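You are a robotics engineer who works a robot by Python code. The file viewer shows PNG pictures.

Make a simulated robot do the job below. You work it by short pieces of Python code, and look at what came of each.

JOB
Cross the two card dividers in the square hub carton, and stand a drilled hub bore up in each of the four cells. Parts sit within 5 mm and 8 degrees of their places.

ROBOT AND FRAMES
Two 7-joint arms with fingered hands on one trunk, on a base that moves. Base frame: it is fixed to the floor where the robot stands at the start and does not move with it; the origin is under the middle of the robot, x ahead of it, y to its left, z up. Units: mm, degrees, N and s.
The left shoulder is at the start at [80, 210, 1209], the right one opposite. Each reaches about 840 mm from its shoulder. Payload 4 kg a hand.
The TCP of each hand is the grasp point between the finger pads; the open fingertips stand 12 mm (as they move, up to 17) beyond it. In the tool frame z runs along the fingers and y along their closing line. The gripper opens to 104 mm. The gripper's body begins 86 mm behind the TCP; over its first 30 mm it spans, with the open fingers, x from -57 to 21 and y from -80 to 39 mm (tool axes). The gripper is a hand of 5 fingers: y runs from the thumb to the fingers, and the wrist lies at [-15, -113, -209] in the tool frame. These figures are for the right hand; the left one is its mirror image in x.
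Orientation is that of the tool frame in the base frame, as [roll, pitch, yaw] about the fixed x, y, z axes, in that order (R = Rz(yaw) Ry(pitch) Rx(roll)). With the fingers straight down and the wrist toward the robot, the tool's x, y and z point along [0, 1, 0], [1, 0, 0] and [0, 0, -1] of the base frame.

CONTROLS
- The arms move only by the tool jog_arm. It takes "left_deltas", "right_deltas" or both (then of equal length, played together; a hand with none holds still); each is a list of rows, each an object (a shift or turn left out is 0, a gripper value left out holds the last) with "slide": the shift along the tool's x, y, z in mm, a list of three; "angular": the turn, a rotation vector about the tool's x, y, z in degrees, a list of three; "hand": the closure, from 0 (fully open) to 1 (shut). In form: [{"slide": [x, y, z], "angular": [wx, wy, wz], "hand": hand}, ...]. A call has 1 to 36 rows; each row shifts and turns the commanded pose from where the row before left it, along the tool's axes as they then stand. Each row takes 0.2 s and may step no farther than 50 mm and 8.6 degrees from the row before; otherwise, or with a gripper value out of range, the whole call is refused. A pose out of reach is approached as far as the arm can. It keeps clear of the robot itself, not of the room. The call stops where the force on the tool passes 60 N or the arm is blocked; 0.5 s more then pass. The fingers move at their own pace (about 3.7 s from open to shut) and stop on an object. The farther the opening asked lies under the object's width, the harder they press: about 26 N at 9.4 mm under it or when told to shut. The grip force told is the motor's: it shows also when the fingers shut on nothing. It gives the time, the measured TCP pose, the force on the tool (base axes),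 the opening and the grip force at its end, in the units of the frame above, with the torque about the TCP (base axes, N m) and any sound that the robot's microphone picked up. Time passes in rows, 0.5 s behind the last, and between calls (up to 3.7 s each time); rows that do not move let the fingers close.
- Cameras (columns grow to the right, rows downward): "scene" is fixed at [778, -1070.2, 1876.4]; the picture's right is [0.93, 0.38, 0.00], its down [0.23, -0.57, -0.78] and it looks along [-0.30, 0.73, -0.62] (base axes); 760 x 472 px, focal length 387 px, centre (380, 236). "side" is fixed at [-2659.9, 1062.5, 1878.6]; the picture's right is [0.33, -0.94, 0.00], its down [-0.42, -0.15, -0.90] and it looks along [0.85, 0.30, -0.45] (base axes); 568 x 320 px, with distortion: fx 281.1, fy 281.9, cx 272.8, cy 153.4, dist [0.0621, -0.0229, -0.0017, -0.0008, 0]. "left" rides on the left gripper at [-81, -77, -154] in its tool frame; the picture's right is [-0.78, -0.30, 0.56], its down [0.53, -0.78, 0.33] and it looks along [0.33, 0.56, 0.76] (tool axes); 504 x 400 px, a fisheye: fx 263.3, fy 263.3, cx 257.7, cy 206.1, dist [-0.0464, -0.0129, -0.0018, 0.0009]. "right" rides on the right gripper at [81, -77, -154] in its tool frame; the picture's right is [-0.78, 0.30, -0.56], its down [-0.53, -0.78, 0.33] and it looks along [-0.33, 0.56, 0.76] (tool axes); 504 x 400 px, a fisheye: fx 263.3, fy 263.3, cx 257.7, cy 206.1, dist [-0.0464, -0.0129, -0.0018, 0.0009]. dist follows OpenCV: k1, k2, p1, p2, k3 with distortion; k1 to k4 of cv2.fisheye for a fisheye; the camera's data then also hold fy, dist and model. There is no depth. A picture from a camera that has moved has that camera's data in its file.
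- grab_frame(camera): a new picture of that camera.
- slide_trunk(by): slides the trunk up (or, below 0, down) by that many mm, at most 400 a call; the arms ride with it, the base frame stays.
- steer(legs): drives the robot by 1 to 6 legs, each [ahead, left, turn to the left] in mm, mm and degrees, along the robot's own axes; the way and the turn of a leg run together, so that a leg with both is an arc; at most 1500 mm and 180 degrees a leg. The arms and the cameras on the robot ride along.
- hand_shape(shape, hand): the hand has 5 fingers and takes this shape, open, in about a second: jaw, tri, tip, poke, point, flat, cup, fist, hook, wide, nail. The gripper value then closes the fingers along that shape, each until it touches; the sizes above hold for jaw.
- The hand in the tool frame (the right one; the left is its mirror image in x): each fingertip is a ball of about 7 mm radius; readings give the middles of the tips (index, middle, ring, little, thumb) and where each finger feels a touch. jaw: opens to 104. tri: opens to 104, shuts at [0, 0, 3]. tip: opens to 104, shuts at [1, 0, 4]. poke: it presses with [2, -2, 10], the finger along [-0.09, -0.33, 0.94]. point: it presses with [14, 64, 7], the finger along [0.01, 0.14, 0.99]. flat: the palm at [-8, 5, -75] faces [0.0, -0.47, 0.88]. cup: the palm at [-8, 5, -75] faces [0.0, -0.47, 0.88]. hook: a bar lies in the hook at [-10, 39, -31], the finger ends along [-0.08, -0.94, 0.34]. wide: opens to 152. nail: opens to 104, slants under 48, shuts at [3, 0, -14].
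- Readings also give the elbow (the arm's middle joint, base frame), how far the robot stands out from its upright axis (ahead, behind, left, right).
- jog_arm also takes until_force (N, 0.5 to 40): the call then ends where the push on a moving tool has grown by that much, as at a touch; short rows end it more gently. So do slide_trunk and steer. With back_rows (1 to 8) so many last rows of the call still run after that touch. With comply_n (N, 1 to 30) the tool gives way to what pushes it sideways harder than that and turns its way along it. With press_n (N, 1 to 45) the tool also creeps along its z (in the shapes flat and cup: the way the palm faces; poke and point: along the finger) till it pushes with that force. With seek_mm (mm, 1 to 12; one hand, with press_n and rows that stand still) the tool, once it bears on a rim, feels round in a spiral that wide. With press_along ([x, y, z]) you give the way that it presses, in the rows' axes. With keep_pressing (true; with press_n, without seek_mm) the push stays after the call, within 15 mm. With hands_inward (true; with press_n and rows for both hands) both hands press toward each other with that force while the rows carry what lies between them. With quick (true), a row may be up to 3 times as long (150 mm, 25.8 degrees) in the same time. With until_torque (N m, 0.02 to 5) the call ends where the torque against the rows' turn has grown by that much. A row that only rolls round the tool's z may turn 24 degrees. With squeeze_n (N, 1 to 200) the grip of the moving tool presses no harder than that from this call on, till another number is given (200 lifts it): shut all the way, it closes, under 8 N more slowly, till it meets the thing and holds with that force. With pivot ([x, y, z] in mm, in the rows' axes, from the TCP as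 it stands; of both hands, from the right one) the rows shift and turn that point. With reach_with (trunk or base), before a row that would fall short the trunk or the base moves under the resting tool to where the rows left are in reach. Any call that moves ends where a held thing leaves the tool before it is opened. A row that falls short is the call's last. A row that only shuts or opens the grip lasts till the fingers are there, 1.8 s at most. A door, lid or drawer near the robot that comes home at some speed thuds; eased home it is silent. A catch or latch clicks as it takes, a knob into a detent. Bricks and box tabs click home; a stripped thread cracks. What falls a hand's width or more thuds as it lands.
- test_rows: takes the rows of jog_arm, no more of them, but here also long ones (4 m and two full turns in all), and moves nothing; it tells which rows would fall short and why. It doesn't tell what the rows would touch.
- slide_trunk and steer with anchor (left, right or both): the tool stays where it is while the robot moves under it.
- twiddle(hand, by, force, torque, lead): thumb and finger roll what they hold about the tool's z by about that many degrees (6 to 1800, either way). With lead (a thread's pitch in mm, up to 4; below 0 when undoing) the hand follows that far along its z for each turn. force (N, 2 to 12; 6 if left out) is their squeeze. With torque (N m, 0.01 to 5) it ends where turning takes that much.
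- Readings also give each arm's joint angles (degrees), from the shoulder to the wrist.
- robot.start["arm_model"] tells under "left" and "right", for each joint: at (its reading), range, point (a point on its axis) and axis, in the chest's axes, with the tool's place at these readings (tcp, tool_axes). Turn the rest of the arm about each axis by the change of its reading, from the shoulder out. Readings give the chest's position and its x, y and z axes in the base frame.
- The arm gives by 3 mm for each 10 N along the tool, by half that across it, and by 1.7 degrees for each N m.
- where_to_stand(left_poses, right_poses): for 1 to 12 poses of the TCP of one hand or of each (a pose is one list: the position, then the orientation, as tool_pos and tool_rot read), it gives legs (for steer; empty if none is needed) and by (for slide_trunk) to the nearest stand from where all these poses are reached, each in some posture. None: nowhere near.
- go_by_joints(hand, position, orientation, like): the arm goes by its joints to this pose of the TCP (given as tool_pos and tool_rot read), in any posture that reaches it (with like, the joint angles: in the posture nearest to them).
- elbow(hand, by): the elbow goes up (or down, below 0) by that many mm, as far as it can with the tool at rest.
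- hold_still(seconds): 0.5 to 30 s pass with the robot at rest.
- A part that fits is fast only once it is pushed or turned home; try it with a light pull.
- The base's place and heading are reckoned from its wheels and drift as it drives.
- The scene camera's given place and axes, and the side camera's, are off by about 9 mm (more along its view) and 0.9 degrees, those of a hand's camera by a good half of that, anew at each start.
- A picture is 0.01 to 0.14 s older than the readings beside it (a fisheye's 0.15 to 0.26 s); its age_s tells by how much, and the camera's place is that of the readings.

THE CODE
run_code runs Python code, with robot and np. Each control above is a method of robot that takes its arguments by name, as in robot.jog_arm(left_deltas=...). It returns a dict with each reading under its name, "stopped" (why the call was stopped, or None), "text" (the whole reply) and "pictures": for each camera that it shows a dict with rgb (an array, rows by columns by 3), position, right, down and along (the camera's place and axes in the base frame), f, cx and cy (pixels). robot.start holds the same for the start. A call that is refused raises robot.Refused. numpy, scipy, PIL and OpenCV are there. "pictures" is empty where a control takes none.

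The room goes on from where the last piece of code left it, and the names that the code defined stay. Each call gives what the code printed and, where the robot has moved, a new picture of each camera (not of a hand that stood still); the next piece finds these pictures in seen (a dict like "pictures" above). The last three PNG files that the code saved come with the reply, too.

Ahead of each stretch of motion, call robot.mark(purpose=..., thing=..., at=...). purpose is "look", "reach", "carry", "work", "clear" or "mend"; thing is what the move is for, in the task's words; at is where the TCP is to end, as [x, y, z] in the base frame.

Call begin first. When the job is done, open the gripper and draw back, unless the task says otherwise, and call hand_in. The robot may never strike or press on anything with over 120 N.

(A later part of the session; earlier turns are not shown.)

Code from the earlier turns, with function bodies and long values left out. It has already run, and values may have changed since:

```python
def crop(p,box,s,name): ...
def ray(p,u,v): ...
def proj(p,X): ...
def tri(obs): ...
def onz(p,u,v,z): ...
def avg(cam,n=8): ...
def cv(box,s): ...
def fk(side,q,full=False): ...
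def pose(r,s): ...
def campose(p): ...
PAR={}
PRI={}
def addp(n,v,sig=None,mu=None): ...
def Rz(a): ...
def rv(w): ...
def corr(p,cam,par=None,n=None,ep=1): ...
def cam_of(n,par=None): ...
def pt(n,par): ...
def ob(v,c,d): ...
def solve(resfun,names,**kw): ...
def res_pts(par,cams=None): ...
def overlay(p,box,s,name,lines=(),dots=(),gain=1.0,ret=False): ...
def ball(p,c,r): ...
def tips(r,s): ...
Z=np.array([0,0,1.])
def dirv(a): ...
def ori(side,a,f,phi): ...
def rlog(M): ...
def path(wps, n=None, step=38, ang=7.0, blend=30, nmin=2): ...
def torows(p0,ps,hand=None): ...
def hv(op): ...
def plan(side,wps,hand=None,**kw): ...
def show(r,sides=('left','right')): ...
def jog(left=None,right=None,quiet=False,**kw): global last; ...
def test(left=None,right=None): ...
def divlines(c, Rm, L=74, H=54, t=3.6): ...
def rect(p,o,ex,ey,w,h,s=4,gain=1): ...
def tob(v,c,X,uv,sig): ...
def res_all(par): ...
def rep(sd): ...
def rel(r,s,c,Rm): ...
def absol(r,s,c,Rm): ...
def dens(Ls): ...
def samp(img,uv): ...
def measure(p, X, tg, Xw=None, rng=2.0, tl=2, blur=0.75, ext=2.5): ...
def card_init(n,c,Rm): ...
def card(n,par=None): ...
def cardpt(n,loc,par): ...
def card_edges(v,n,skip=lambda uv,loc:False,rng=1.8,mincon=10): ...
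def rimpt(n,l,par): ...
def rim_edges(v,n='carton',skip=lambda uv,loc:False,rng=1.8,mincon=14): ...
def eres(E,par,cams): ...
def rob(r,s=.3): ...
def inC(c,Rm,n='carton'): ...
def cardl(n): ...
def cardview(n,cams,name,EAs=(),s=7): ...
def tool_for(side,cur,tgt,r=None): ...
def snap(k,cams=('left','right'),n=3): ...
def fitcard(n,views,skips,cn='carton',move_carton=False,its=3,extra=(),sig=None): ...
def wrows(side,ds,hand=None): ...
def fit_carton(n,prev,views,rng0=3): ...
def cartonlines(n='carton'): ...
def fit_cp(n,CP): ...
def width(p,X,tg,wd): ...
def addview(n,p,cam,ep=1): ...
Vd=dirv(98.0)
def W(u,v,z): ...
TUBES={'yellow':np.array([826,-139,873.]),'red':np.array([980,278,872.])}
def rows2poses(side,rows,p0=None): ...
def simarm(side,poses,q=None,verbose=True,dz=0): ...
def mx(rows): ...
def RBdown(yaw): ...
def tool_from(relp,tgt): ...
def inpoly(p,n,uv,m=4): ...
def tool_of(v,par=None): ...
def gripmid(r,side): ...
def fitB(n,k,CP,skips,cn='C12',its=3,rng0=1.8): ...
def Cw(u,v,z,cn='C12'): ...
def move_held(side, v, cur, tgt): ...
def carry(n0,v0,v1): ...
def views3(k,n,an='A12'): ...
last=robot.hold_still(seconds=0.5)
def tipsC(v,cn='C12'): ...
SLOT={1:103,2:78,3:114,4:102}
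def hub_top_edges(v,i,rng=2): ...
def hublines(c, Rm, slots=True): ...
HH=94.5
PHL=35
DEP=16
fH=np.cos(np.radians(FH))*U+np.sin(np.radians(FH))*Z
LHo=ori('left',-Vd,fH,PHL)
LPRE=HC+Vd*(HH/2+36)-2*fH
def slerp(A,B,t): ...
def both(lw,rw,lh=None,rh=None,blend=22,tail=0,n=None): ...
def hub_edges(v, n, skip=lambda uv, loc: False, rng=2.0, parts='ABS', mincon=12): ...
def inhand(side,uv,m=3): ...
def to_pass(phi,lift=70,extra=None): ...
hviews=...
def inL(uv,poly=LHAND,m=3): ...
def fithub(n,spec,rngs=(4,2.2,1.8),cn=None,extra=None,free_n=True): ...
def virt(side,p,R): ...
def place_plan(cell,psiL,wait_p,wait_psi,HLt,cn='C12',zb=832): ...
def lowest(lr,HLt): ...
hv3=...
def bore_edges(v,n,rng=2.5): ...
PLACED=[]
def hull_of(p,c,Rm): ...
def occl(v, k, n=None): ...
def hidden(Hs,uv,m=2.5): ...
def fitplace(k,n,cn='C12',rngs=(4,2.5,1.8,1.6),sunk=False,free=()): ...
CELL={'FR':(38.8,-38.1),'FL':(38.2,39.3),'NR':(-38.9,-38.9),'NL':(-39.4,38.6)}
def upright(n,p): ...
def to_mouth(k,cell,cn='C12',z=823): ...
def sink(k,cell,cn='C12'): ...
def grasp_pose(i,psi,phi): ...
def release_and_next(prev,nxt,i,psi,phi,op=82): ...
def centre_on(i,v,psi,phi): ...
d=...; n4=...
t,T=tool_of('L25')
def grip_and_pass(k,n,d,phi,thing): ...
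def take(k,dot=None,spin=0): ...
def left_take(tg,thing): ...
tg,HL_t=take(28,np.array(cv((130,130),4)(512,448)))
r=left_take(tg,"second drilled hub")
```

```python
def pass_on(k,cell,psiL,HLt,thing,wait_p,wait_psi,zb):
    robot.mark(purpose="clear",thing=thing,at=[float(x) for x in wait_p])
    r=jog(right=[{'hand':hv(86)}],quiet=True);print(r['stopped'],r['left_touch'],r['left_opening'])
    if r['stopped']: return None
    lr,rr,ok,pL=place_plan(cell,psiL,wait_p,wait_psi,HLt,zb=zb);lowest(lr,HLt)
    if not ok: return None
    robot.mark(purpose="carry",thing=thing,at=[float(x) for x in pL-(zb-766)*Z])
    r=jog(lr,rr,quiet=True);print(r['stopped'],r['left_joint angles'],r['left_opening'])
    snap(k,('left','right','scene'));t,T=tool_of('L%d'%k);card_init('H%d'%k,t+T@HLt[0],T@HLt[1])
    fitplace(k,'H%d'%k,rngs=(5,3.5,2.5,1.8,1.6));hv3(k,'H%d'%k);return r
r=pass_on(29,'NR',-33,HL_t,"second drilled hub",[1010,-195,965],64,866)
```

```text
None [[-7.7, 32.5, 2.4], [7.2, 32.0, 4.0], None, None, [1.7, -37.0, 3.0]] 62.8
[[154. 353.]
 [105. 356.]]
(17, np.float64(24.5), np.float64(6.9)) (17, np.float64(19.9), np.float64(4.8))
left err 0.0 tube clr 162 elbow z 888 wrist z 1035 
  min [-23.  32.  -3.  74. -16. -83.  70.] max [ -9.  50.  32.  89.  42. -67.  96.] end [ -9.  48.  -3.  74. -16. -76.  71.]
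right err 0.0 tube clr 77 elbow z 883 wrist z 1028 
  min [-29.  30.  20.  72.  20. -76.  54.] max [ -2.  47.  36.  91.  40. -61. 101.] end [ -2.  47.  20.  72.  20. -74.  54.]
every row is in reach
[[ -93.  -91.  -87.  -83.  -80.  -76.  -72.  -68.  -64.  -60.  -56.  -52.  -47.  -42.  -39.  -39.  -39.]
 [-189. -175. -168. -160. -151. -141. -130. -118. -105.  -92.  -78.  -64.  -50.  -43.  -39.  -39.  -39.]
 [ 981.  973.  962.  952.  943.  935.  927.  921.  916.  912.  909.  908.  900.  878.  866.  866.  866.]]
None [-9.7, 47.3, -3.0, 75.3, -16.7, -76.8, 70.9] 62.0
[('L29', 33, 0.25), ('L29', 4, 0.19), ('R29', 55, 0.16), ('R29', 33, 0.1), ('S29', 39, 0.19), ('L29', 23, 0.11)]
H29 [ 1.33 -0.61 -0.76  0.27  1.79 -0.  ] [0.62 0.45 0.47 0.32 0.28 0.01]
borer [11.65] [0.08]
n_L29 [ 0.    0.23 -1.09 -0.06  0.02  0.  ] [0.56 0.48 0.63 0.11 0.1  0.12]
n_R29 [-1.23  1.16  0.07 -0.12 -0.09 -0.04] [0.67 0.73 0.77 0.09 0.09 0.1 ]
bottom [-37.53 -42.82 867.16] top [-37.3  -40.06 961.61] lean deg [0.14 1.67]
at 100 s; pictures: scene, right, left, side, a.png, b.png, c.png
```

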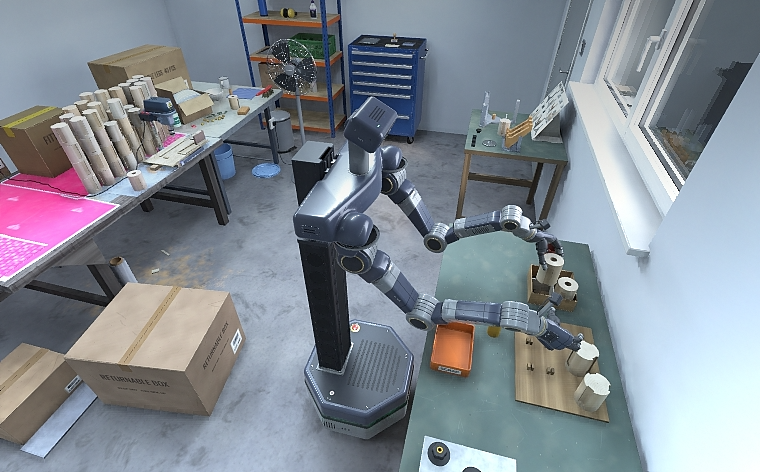

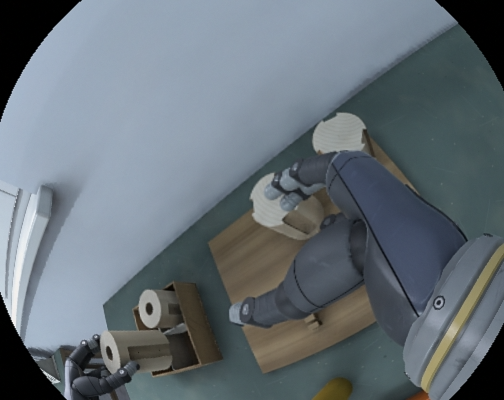

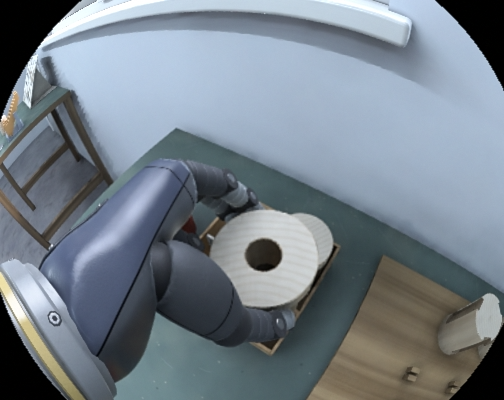

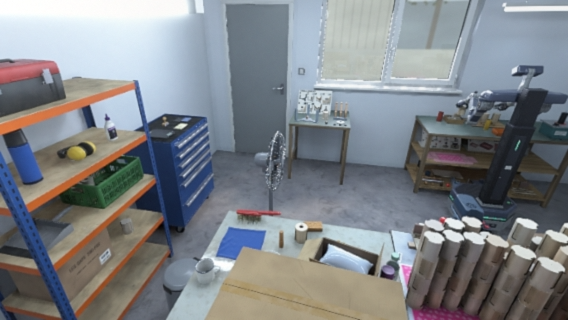

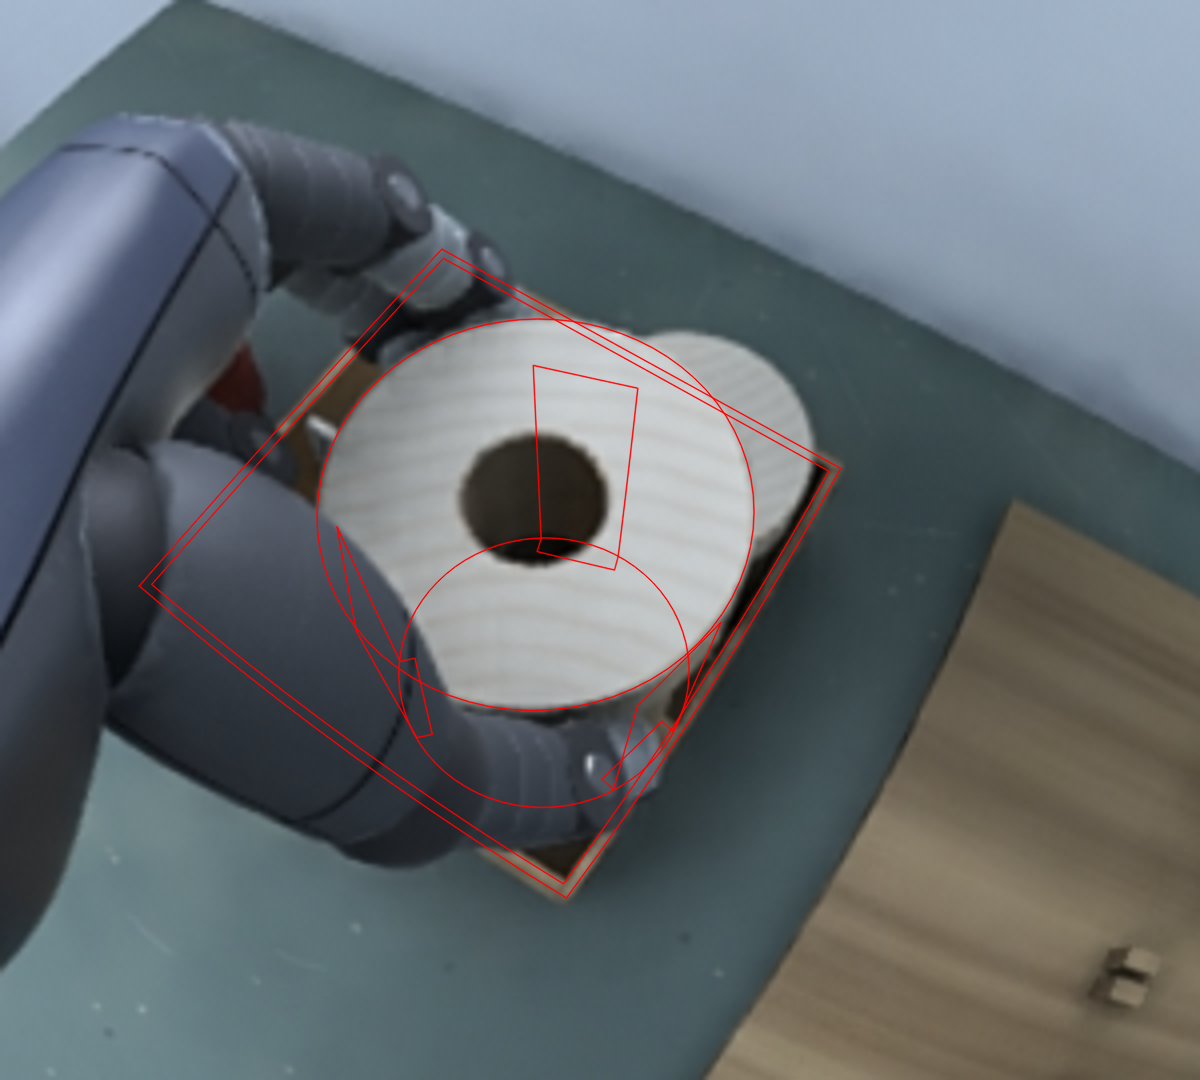

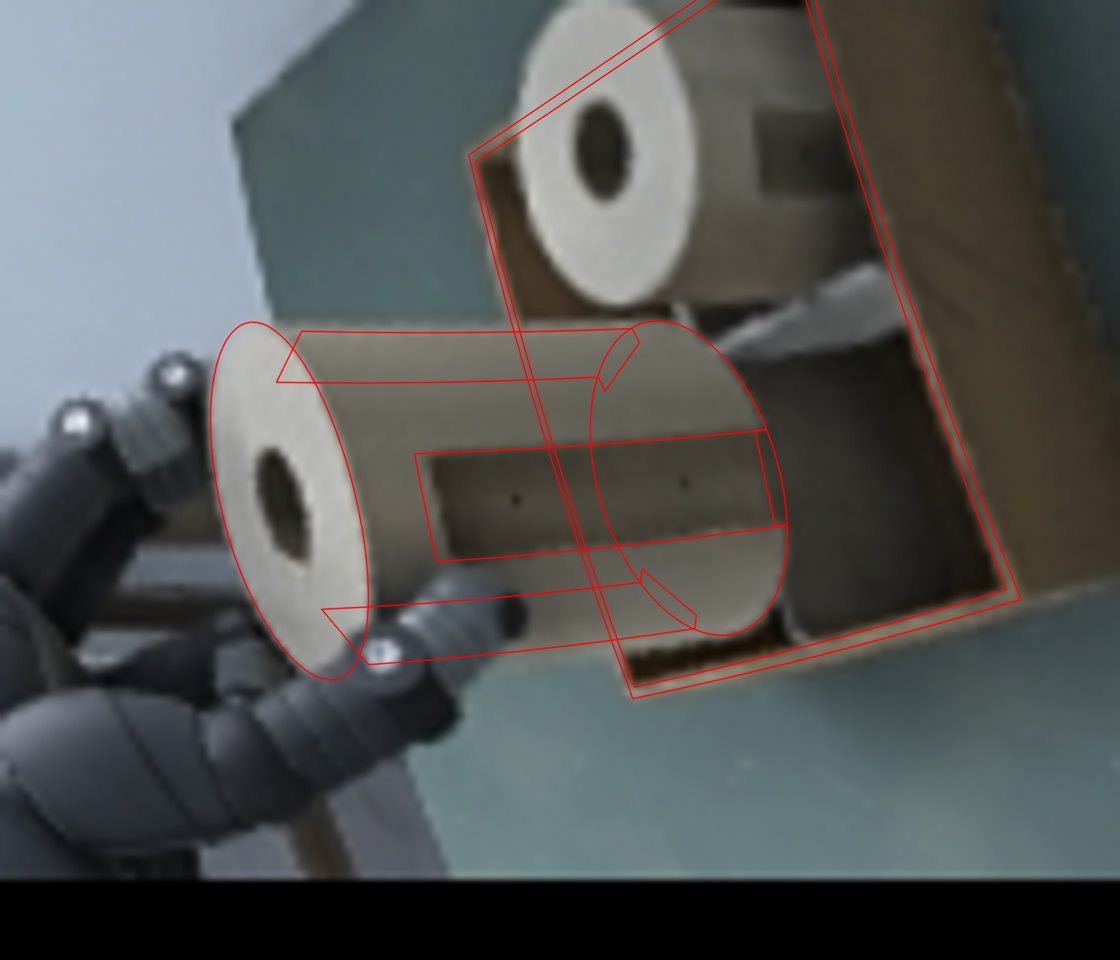

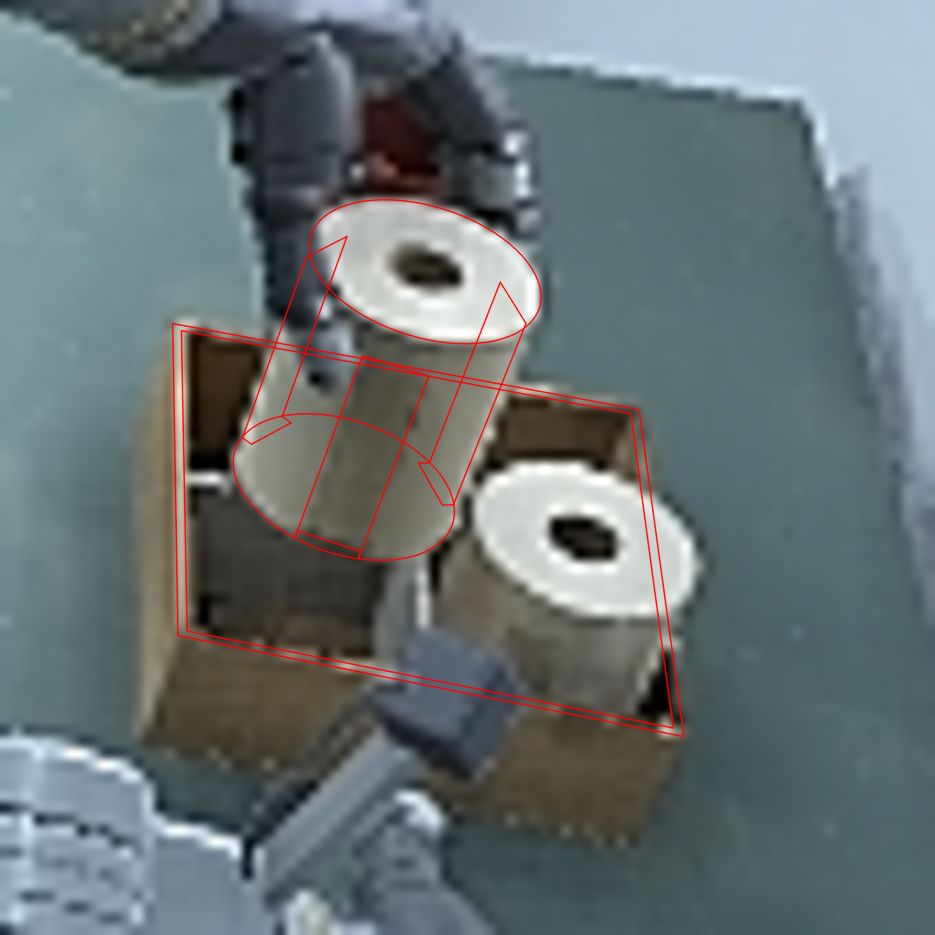

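```python
def survey(views,cn='C12',hubs=True):
    # tops of the cross and of the placed hubs against the carton rim
    addp('cross',PAR.get('cross',[-.9,.9,.5,1.0]),[3,3,3,3]);names=['cross']+['n_'+v for v in views if v[0]!='S']
    Q=Rz(PAR[cn][2])
    def cp(l,par):
        x=par['cross'];s_=l[:,1];o=np.where(l[:,:1]==0,np.c_[s_,x[2]+np.radians(x[3])*s_],np.c_[x[0]-np.radians(x[1])*s_,s_])
        return np.c_[o,np.full(len(l),819.6)]@Q.T+[PAR[cn][0],PAR[cn][1],0]
    for v in views:
        if v[0]!='S': PRI['n_'+v]=(np.zeros(6),np.array([1.2,1.2,1.2,.15,.15,.15]))
    if hubs:
        for m in PLACED: PRI[m]=(np.zeros(6),np.array([3,3,2,.05,.05,.01]))
        names+=PLACED
    for rg in (3,1.8,1.6):
        EE=[]
        for v in views:
            p=cam_of(v);Hs={m:hull_of(p,card(m)[0]+0*Z,card(m)[1]) for m in PLACED}
            def hid(X,skip=None):
                for m in PLACED:
                    if m==skip: continue
                    c=card(m)[0];P_=X+np.linspace(0,1,200)[:,None]*(p['position']-X)*150/np.linalg.norm(p['position']-X)
                    if ((np.linalg.norm(P_[:,:2]-c[:2],axis=1)<36.5)&(P_[:,2]<864)).any(): return True
                return False
            if v[0]!='S':
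                EE.append(rim_edges(v,cn,lambda uv,l:hid(rimpt(cn,np.array([l]),PAR)[0]),rng=rg))
                out=[]
                for k_ in (0,1):
                    for s_ in np.r_[np.arange(-68,-9,6),np.arange(14,69,6)]:
                        X=cp(np.array([[k_,s_]]),PAR)[0]
                        if hid(X): continue
                        m_=measure(p,X,Q[:,k_],Q[:,1-k_]*3,rng=rg)
                        if m_ and m_[2]>14 and m_[3]<m_[2]*.2: out.append(((k_,s_),m_[0],m_[1]))
                EE.append((v,lambda par,l=np.array([o[0] for o in out]):cp(l,par),np.array([o[1] for o in out]),np.array([o[2] for o in out])))
            if hubs:
                for m in PLACED:
                    c,Rm=card(m);EE.append(hub_edges(v,m,lambda uv,l:(c+Rm@l)[2]<826 or hid(c+Rm@l,m),rg,'BS'))
                    if v[0]!='S': EE.append(bore_edges(v,m,rg))
        EE=[E for E in EE if len(E[2])]
        def f(par):
            cams={v:cam_of(v,par) for v in views}
            return np.concatenate([rob(eres(E,par,cams),max(.3,rg/6)*(2 if E[0][0]=='S' else 1)) for E in EE])
        s,sd=solve(f,names)
    cams={v:cam_of(v) for v in views}
    print([(E[0],len(E[2]),round(float(np.median(abs(eres(E,PAR,cams)))),2)) for E in EE])
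    print('cross (B u, B yaw, A v, A yaw)',PAR['cross'],sd['cross'])
    for m in PLACED:
        if hubs: print(m,inC(*card(m),cn)[0],sd[m][:3])
survey(['L27','S27'])
def to_mouth(k,cell,cn='C12',z=824):
    n='H%d'%k;tg=move_held('left','L%d'%k,card(n),upright(n,Cw(*CELL[cell],z,cn)));t,T=pose(last,'left')
    r=jog(left=plan('left',[(tg[0]+Z*(t-tg[0])[2]*.6,tg[1]),tg],n=5,blend=8)+[{},{}],quiet=True);print(r['stopped'],r['left_mean force'])
    snap(k+1,('left','right','scene'));card_init('H%d'%(k+1),*carry(n,'L%d'%k,'L%d'%(k+1)))
    fitplace(k+1,'H%d'%(k+1),cn,rngs=(3,2,1.6))
to_mouth(29,'NR');hv3(30,'H30')
```

```text
[('L27', 50, 0.05), ('L27', 38, 0.05), ('L27', 54, 0.15), ('L27', 24, 0.2), ('S27', 46, 0.2)]
cross (B u, B yaw, A v, A yaw) [-0.96  0.74  0.76  1.06] [0.23 0.26 0.23 0.24]
P1 [ 38.97 -38.   765.14] [0.28 0.5  0.43]
None [0.21, -0.35, 0.42]
[('L30', 30, 0.33), ('L30', 13, 0.09), ('R30', 54, 0.12), ('R30', 21, 0.12), ('S30', 28, 0.15), ('L30', 24, 0.11)]
H30 [ 0.59 -0.35 -0.95  0.26 -0.05 -0.  ] [0.59 0.56 0.39 0.31 0.29 0.01]
borer [11.68] [0.08]
n_L30 [ 0.34 -0.33 -1.04 -0.07 -0.    0.01] [0.5  0.49 0.54 0.09 0.1  0.12]
n_R30 [-1.16  1.55 -0.08 -0.12 -0.09 -0.04] [0.68 0.71 0.83 0.09 0.09 0.1 ]
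bottom [-38.79 -37.3  824.7 ] top [-39.32 -36.83 919.18] lean deg [-0.32  0.28]
at 101 s; pictures: scene, left, side, a.png, b.png, c.png
```

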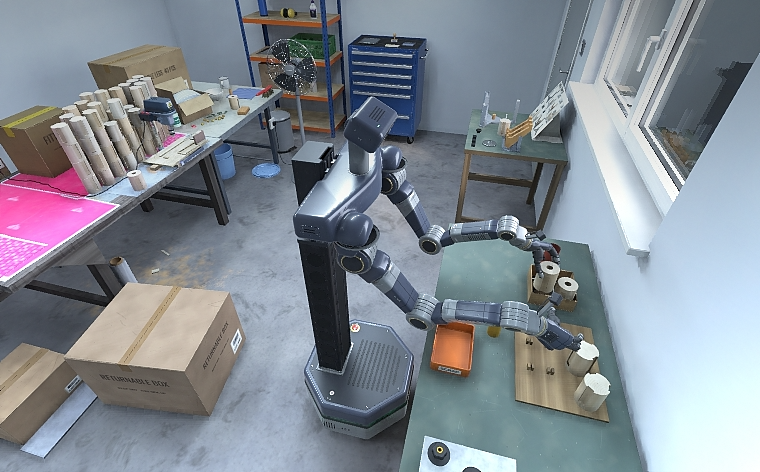

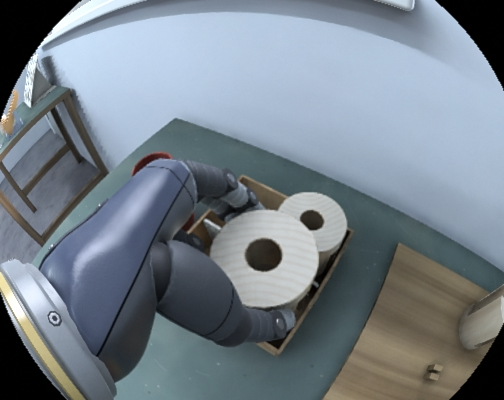

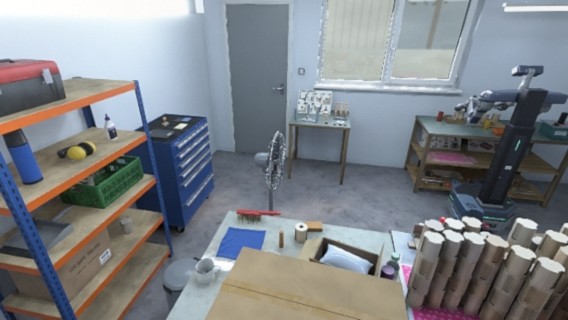

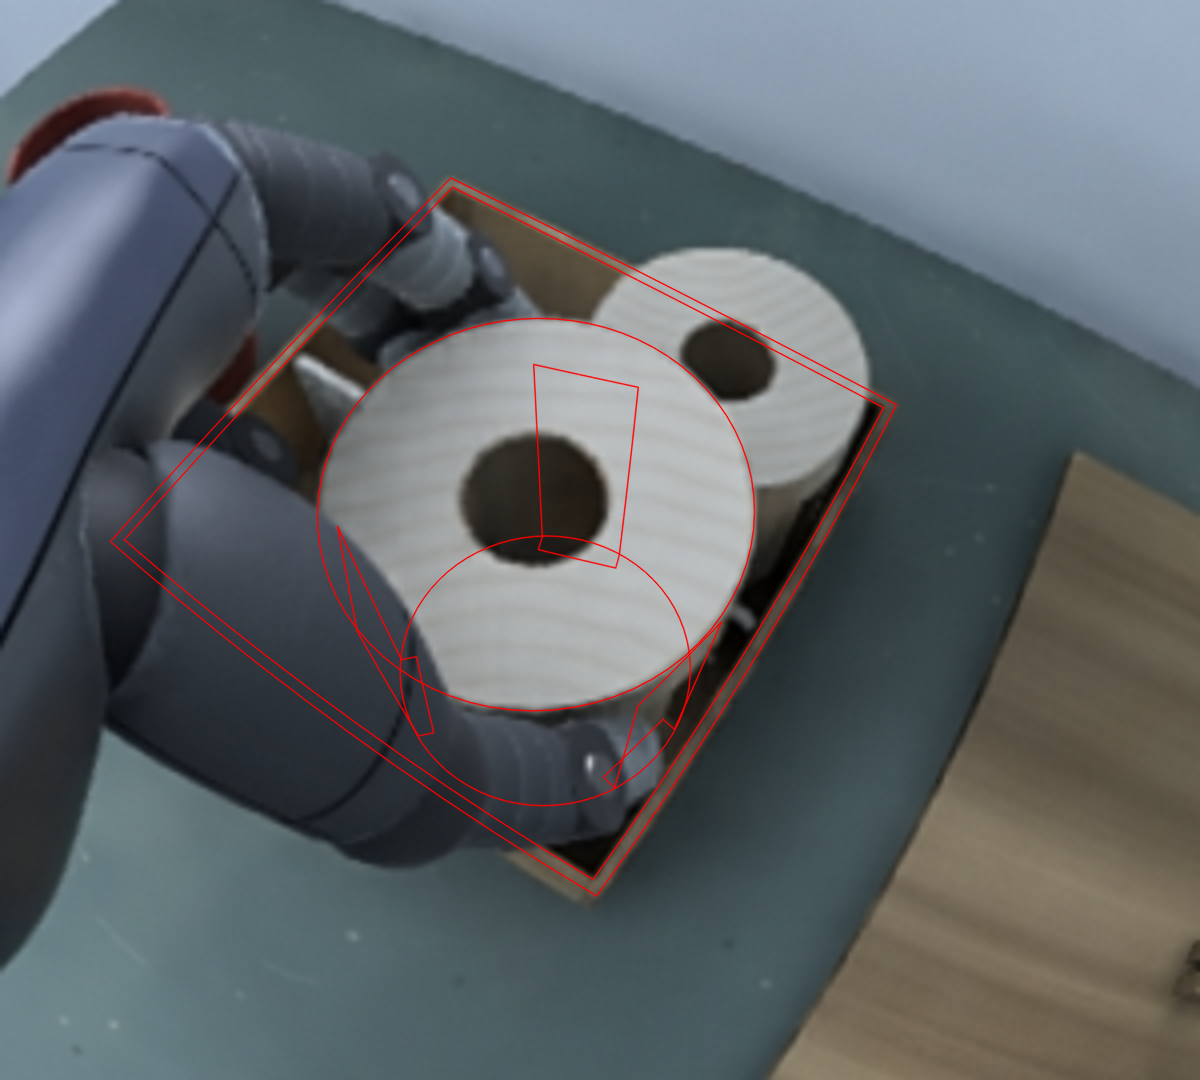

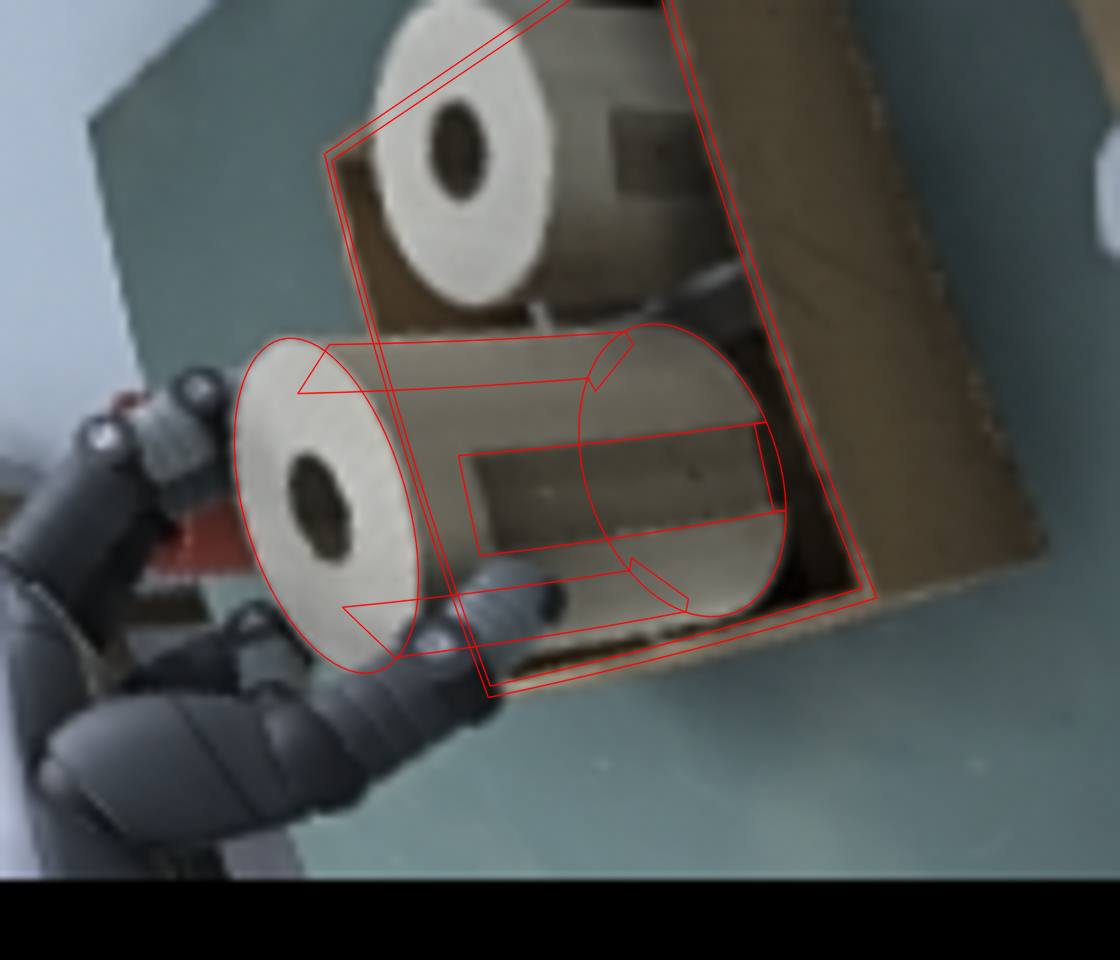

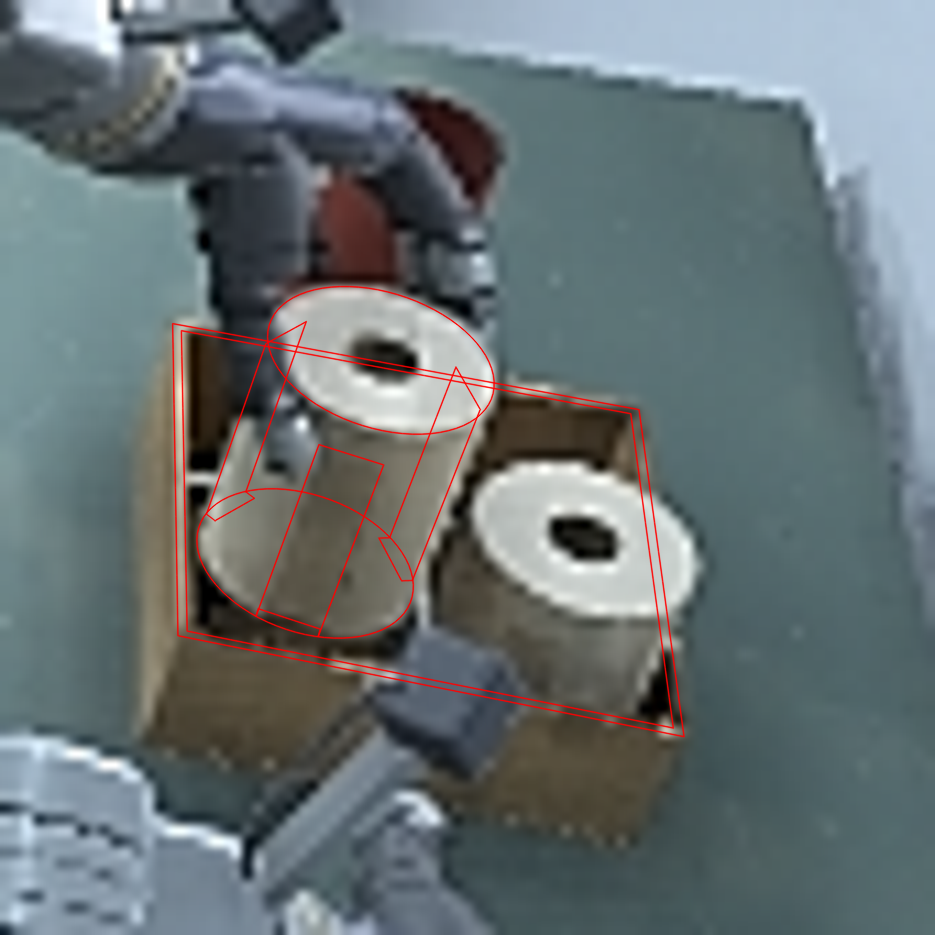

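```python
CELL['NR']=(-38.9,-38.7)
e=sink(30,'NR')
snap(31,('left','right','scene'));card_init('H31',*carry('H30','L30','L31'));hv3(31,'H31')
print(tipsC('L31'))
```

```text
None [0.5, -0.8, 1.1] sank 57.10000000000002 of 58.899798734250794 61.7
[[ -7.32 -12.93 845.63]
 [-18.13  -3.91 835.21]
 [-85.28  -3.83 882.56]
 [-97.86   2.63 879.58]
 [-61.   -70.11 838.68]]
at 105 s; pictures: scene, left, side, a.png, b.png, c.png
```

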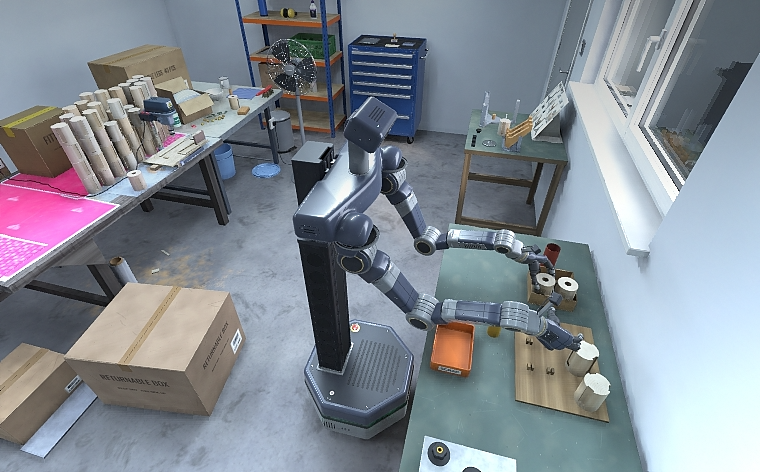

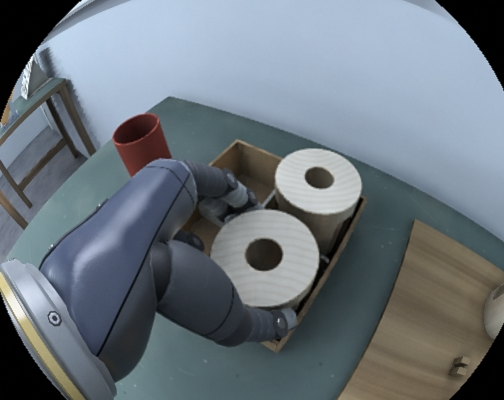

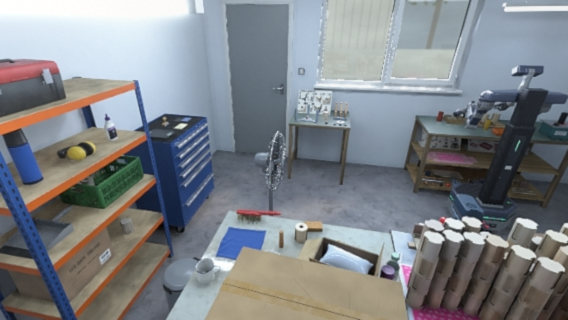

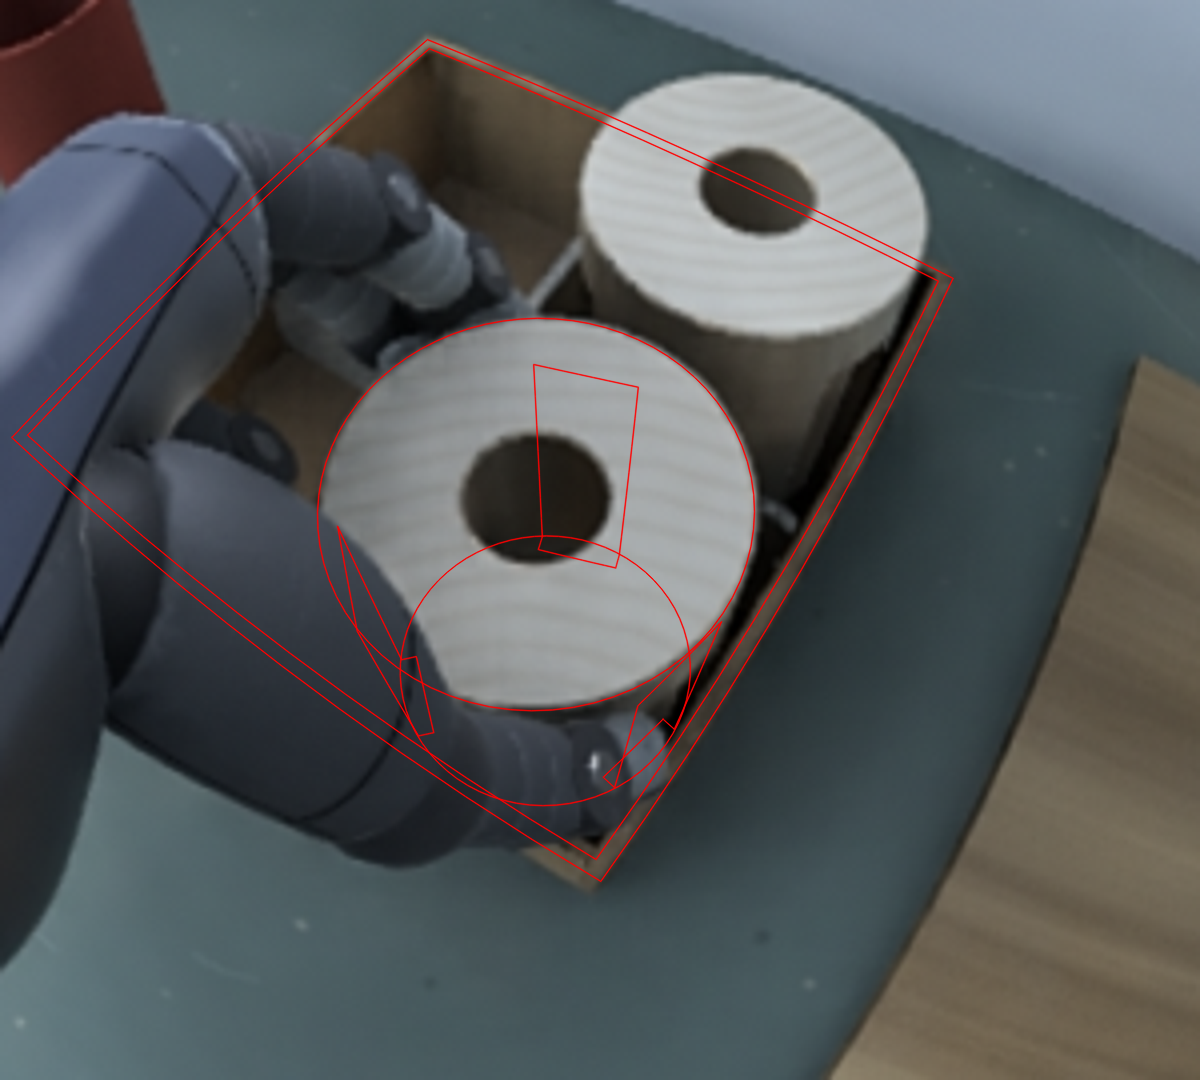

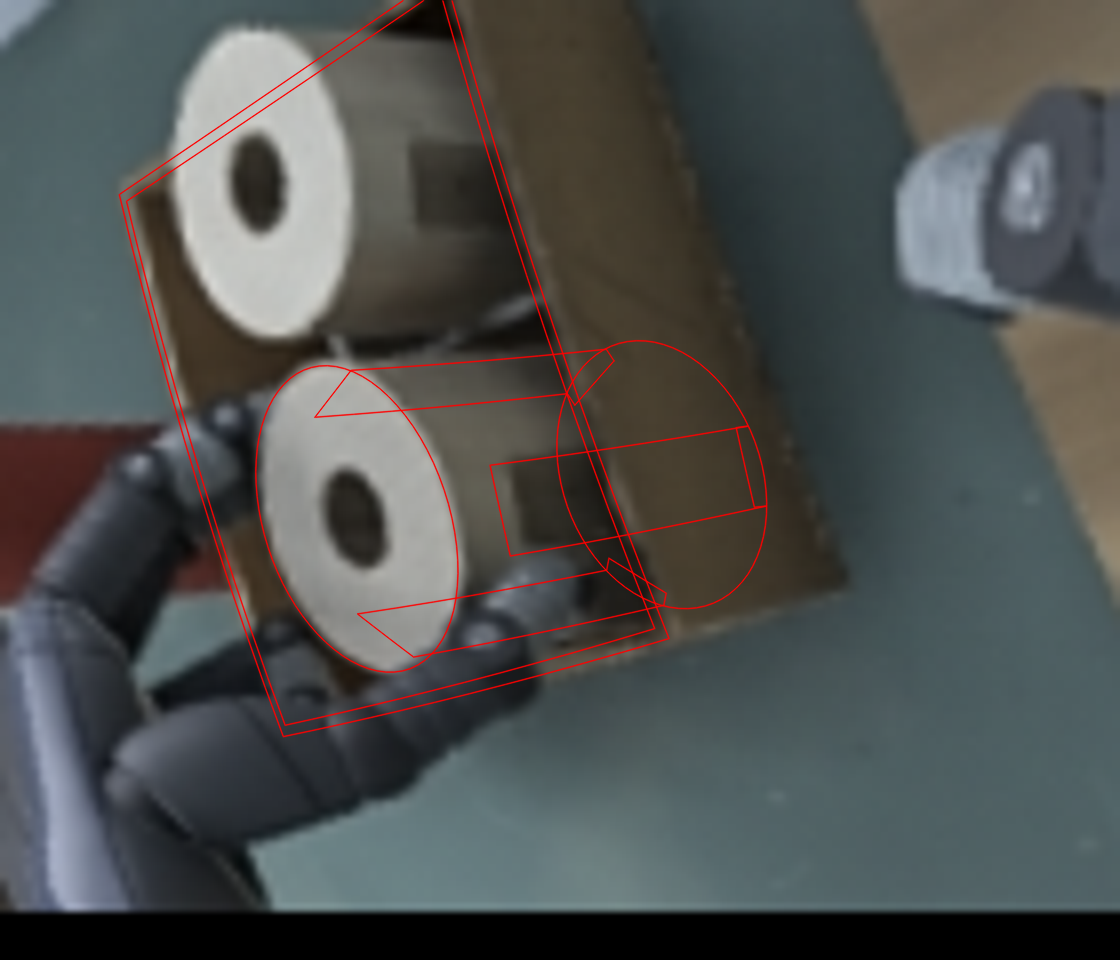

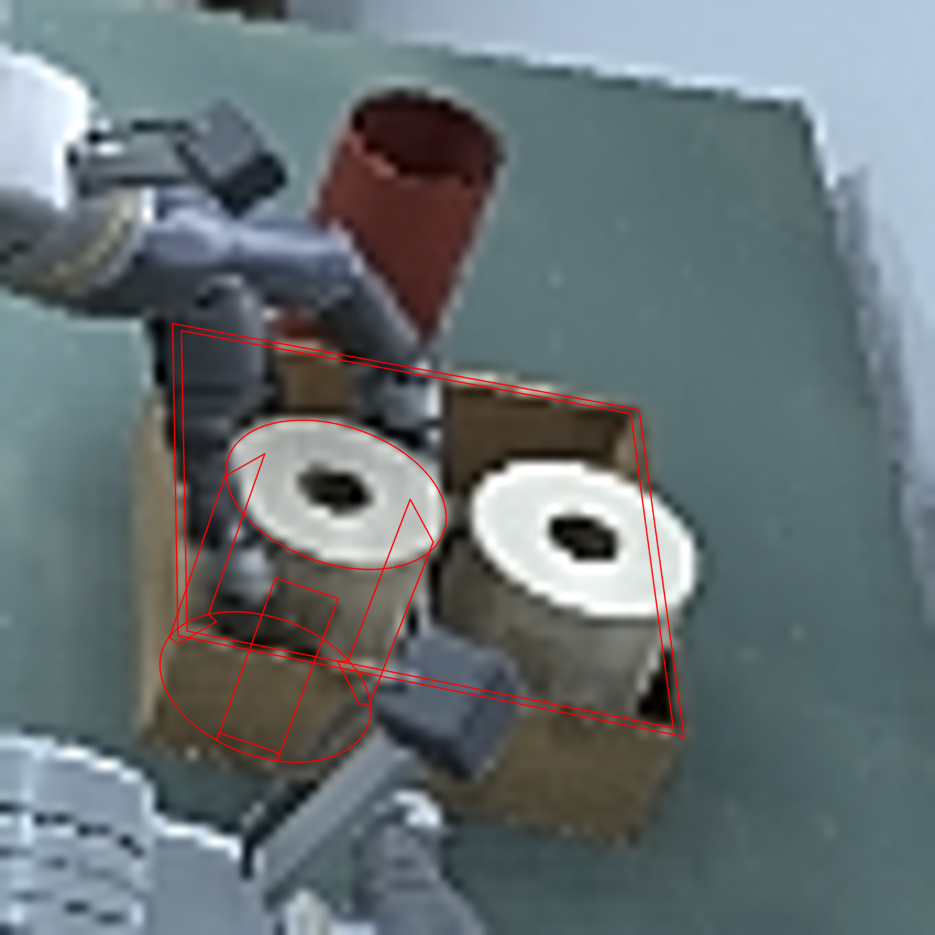

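```python
card_init('P2',Cw(*CELL['NR'],765.5),upright('H30',0)[1]);PLACED.append('P2')
PHL=21;LHo=ori('left',-Vd,fH,PHL)
TLf=ori('left',-Z,dirv(-42),PHL);pf=Cw(*CELL['FL'],844)
simarm('left',path([pose(last,'left'),(pf+80*Z,TLf),(pf,TLf)]))
for nm,q,r_ in (('MCP5',(48,20,-78),11),('PIP5',(45,25,-42),10),('PIP4',(28,33,-36),10),('PIP3',(9,58,-32),10),('edge',(48,0,-100),11),('back',(30,30,-88),11)):
    X=pf+3.5*TLf[:,1]+TLf@q;tb=TUBES['red'];print(nm,X.round(),round(np.hypot(max(0,np.linalg.norm((X-tb)[:2])-24),max(0,X[2]-tb[2]))-r_))
PAR['hub3']=PAR['hub3']+[-.7,-1.8];PAR['hub2']=PAR['hub2']+[-.7,-1.5]
r=release_and_next("second drilled hub","third drilled hub",3,49,42,op=80)
if r:
    snap(32,('left','right','scene'));n3,d=centre_on(3,'R32',49,42)
    overlay(cam_of('L32'),(40,0,270,200),5,'b.png',gain=1.1);survey(['L32','S32'])
```

```text
left err 0.0 tube clr 31 elbow z 909 wrist z 1017 
  min [ -8.  41.  -5.  32. -18. -66.  53.] max [ -1.  65.  -5.  67.  -9. -55.  74.] end [ -1.  62.  -5.  32. -10. -55.  55.]
MCP5 [995. 244. 900.] 20
PIP5 [1010.  237.  867.] 16
PIP4 [1029.  231.  868.] 33
PIP3 [1060.  237.  871.] 55
edge [976. 235. 920.] 42
back [1012.  243.  915.] 39
None 79.5 [0.1, -0.7, 0.4] None
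(16, np.float64(28.8), np.float64(6.9)) (16, np.float64(17.2), np.float64(3.2))
left err 0.0 tube clr 122 elbow z 903 wrist z 1018 
  min [ -9.  39.  -5.  70. -19. -90.  71.] max [ -4.  44.  30.  80.  46. -64.  83.] end [ -5.  42.  30.  79.  46. -90.  83.]
right err 0.0 tube clr 147 elbow z 932 wrist z 995 
  min [ -1.  48.  10.  34.  -3. -74.  48.] max [  7.  60.  19.  72.  19. -37.  54.] end [  7.  58.  10.  34.  -2. -37.  49.]
every row is in reach
None [0.1, 0.5, 0.2] [6.7, 57.2, 10.1, 34.4, -1.5, -37.6, 47.7]
H3_R32 [ 0.13  0.96 -1.28  0.    0.   -0.  ] [0.27 0.45 0.58 0.01 0.01 0.01] 23 0.11248672604712621
shift [-2.84 -0.19  0.43]
[('L32', 34, 0.05), ('L32', 29, 0.05), ('L32', 51, 0.1), ('L32', 24, 0.15), ('L32', 44, 0.15), ('L32', 24, 0.17), ('S32', 44, 0.1), ('S32', 34, 0.15)]
cross (B u, B yaw, A v, A yaw) [-0.87  0.76  0.77  1.04] [0.35 0.43 0.29 0.27]
P1 [ 39.16 -38.04 765.27] [0.31 0.45 0.5 ]
P2 [-39.44 -39.71 765.15] [0.36 0.38 0.57]
at 110 s; pictures: scene, right, left, side, a.png, b.png
```

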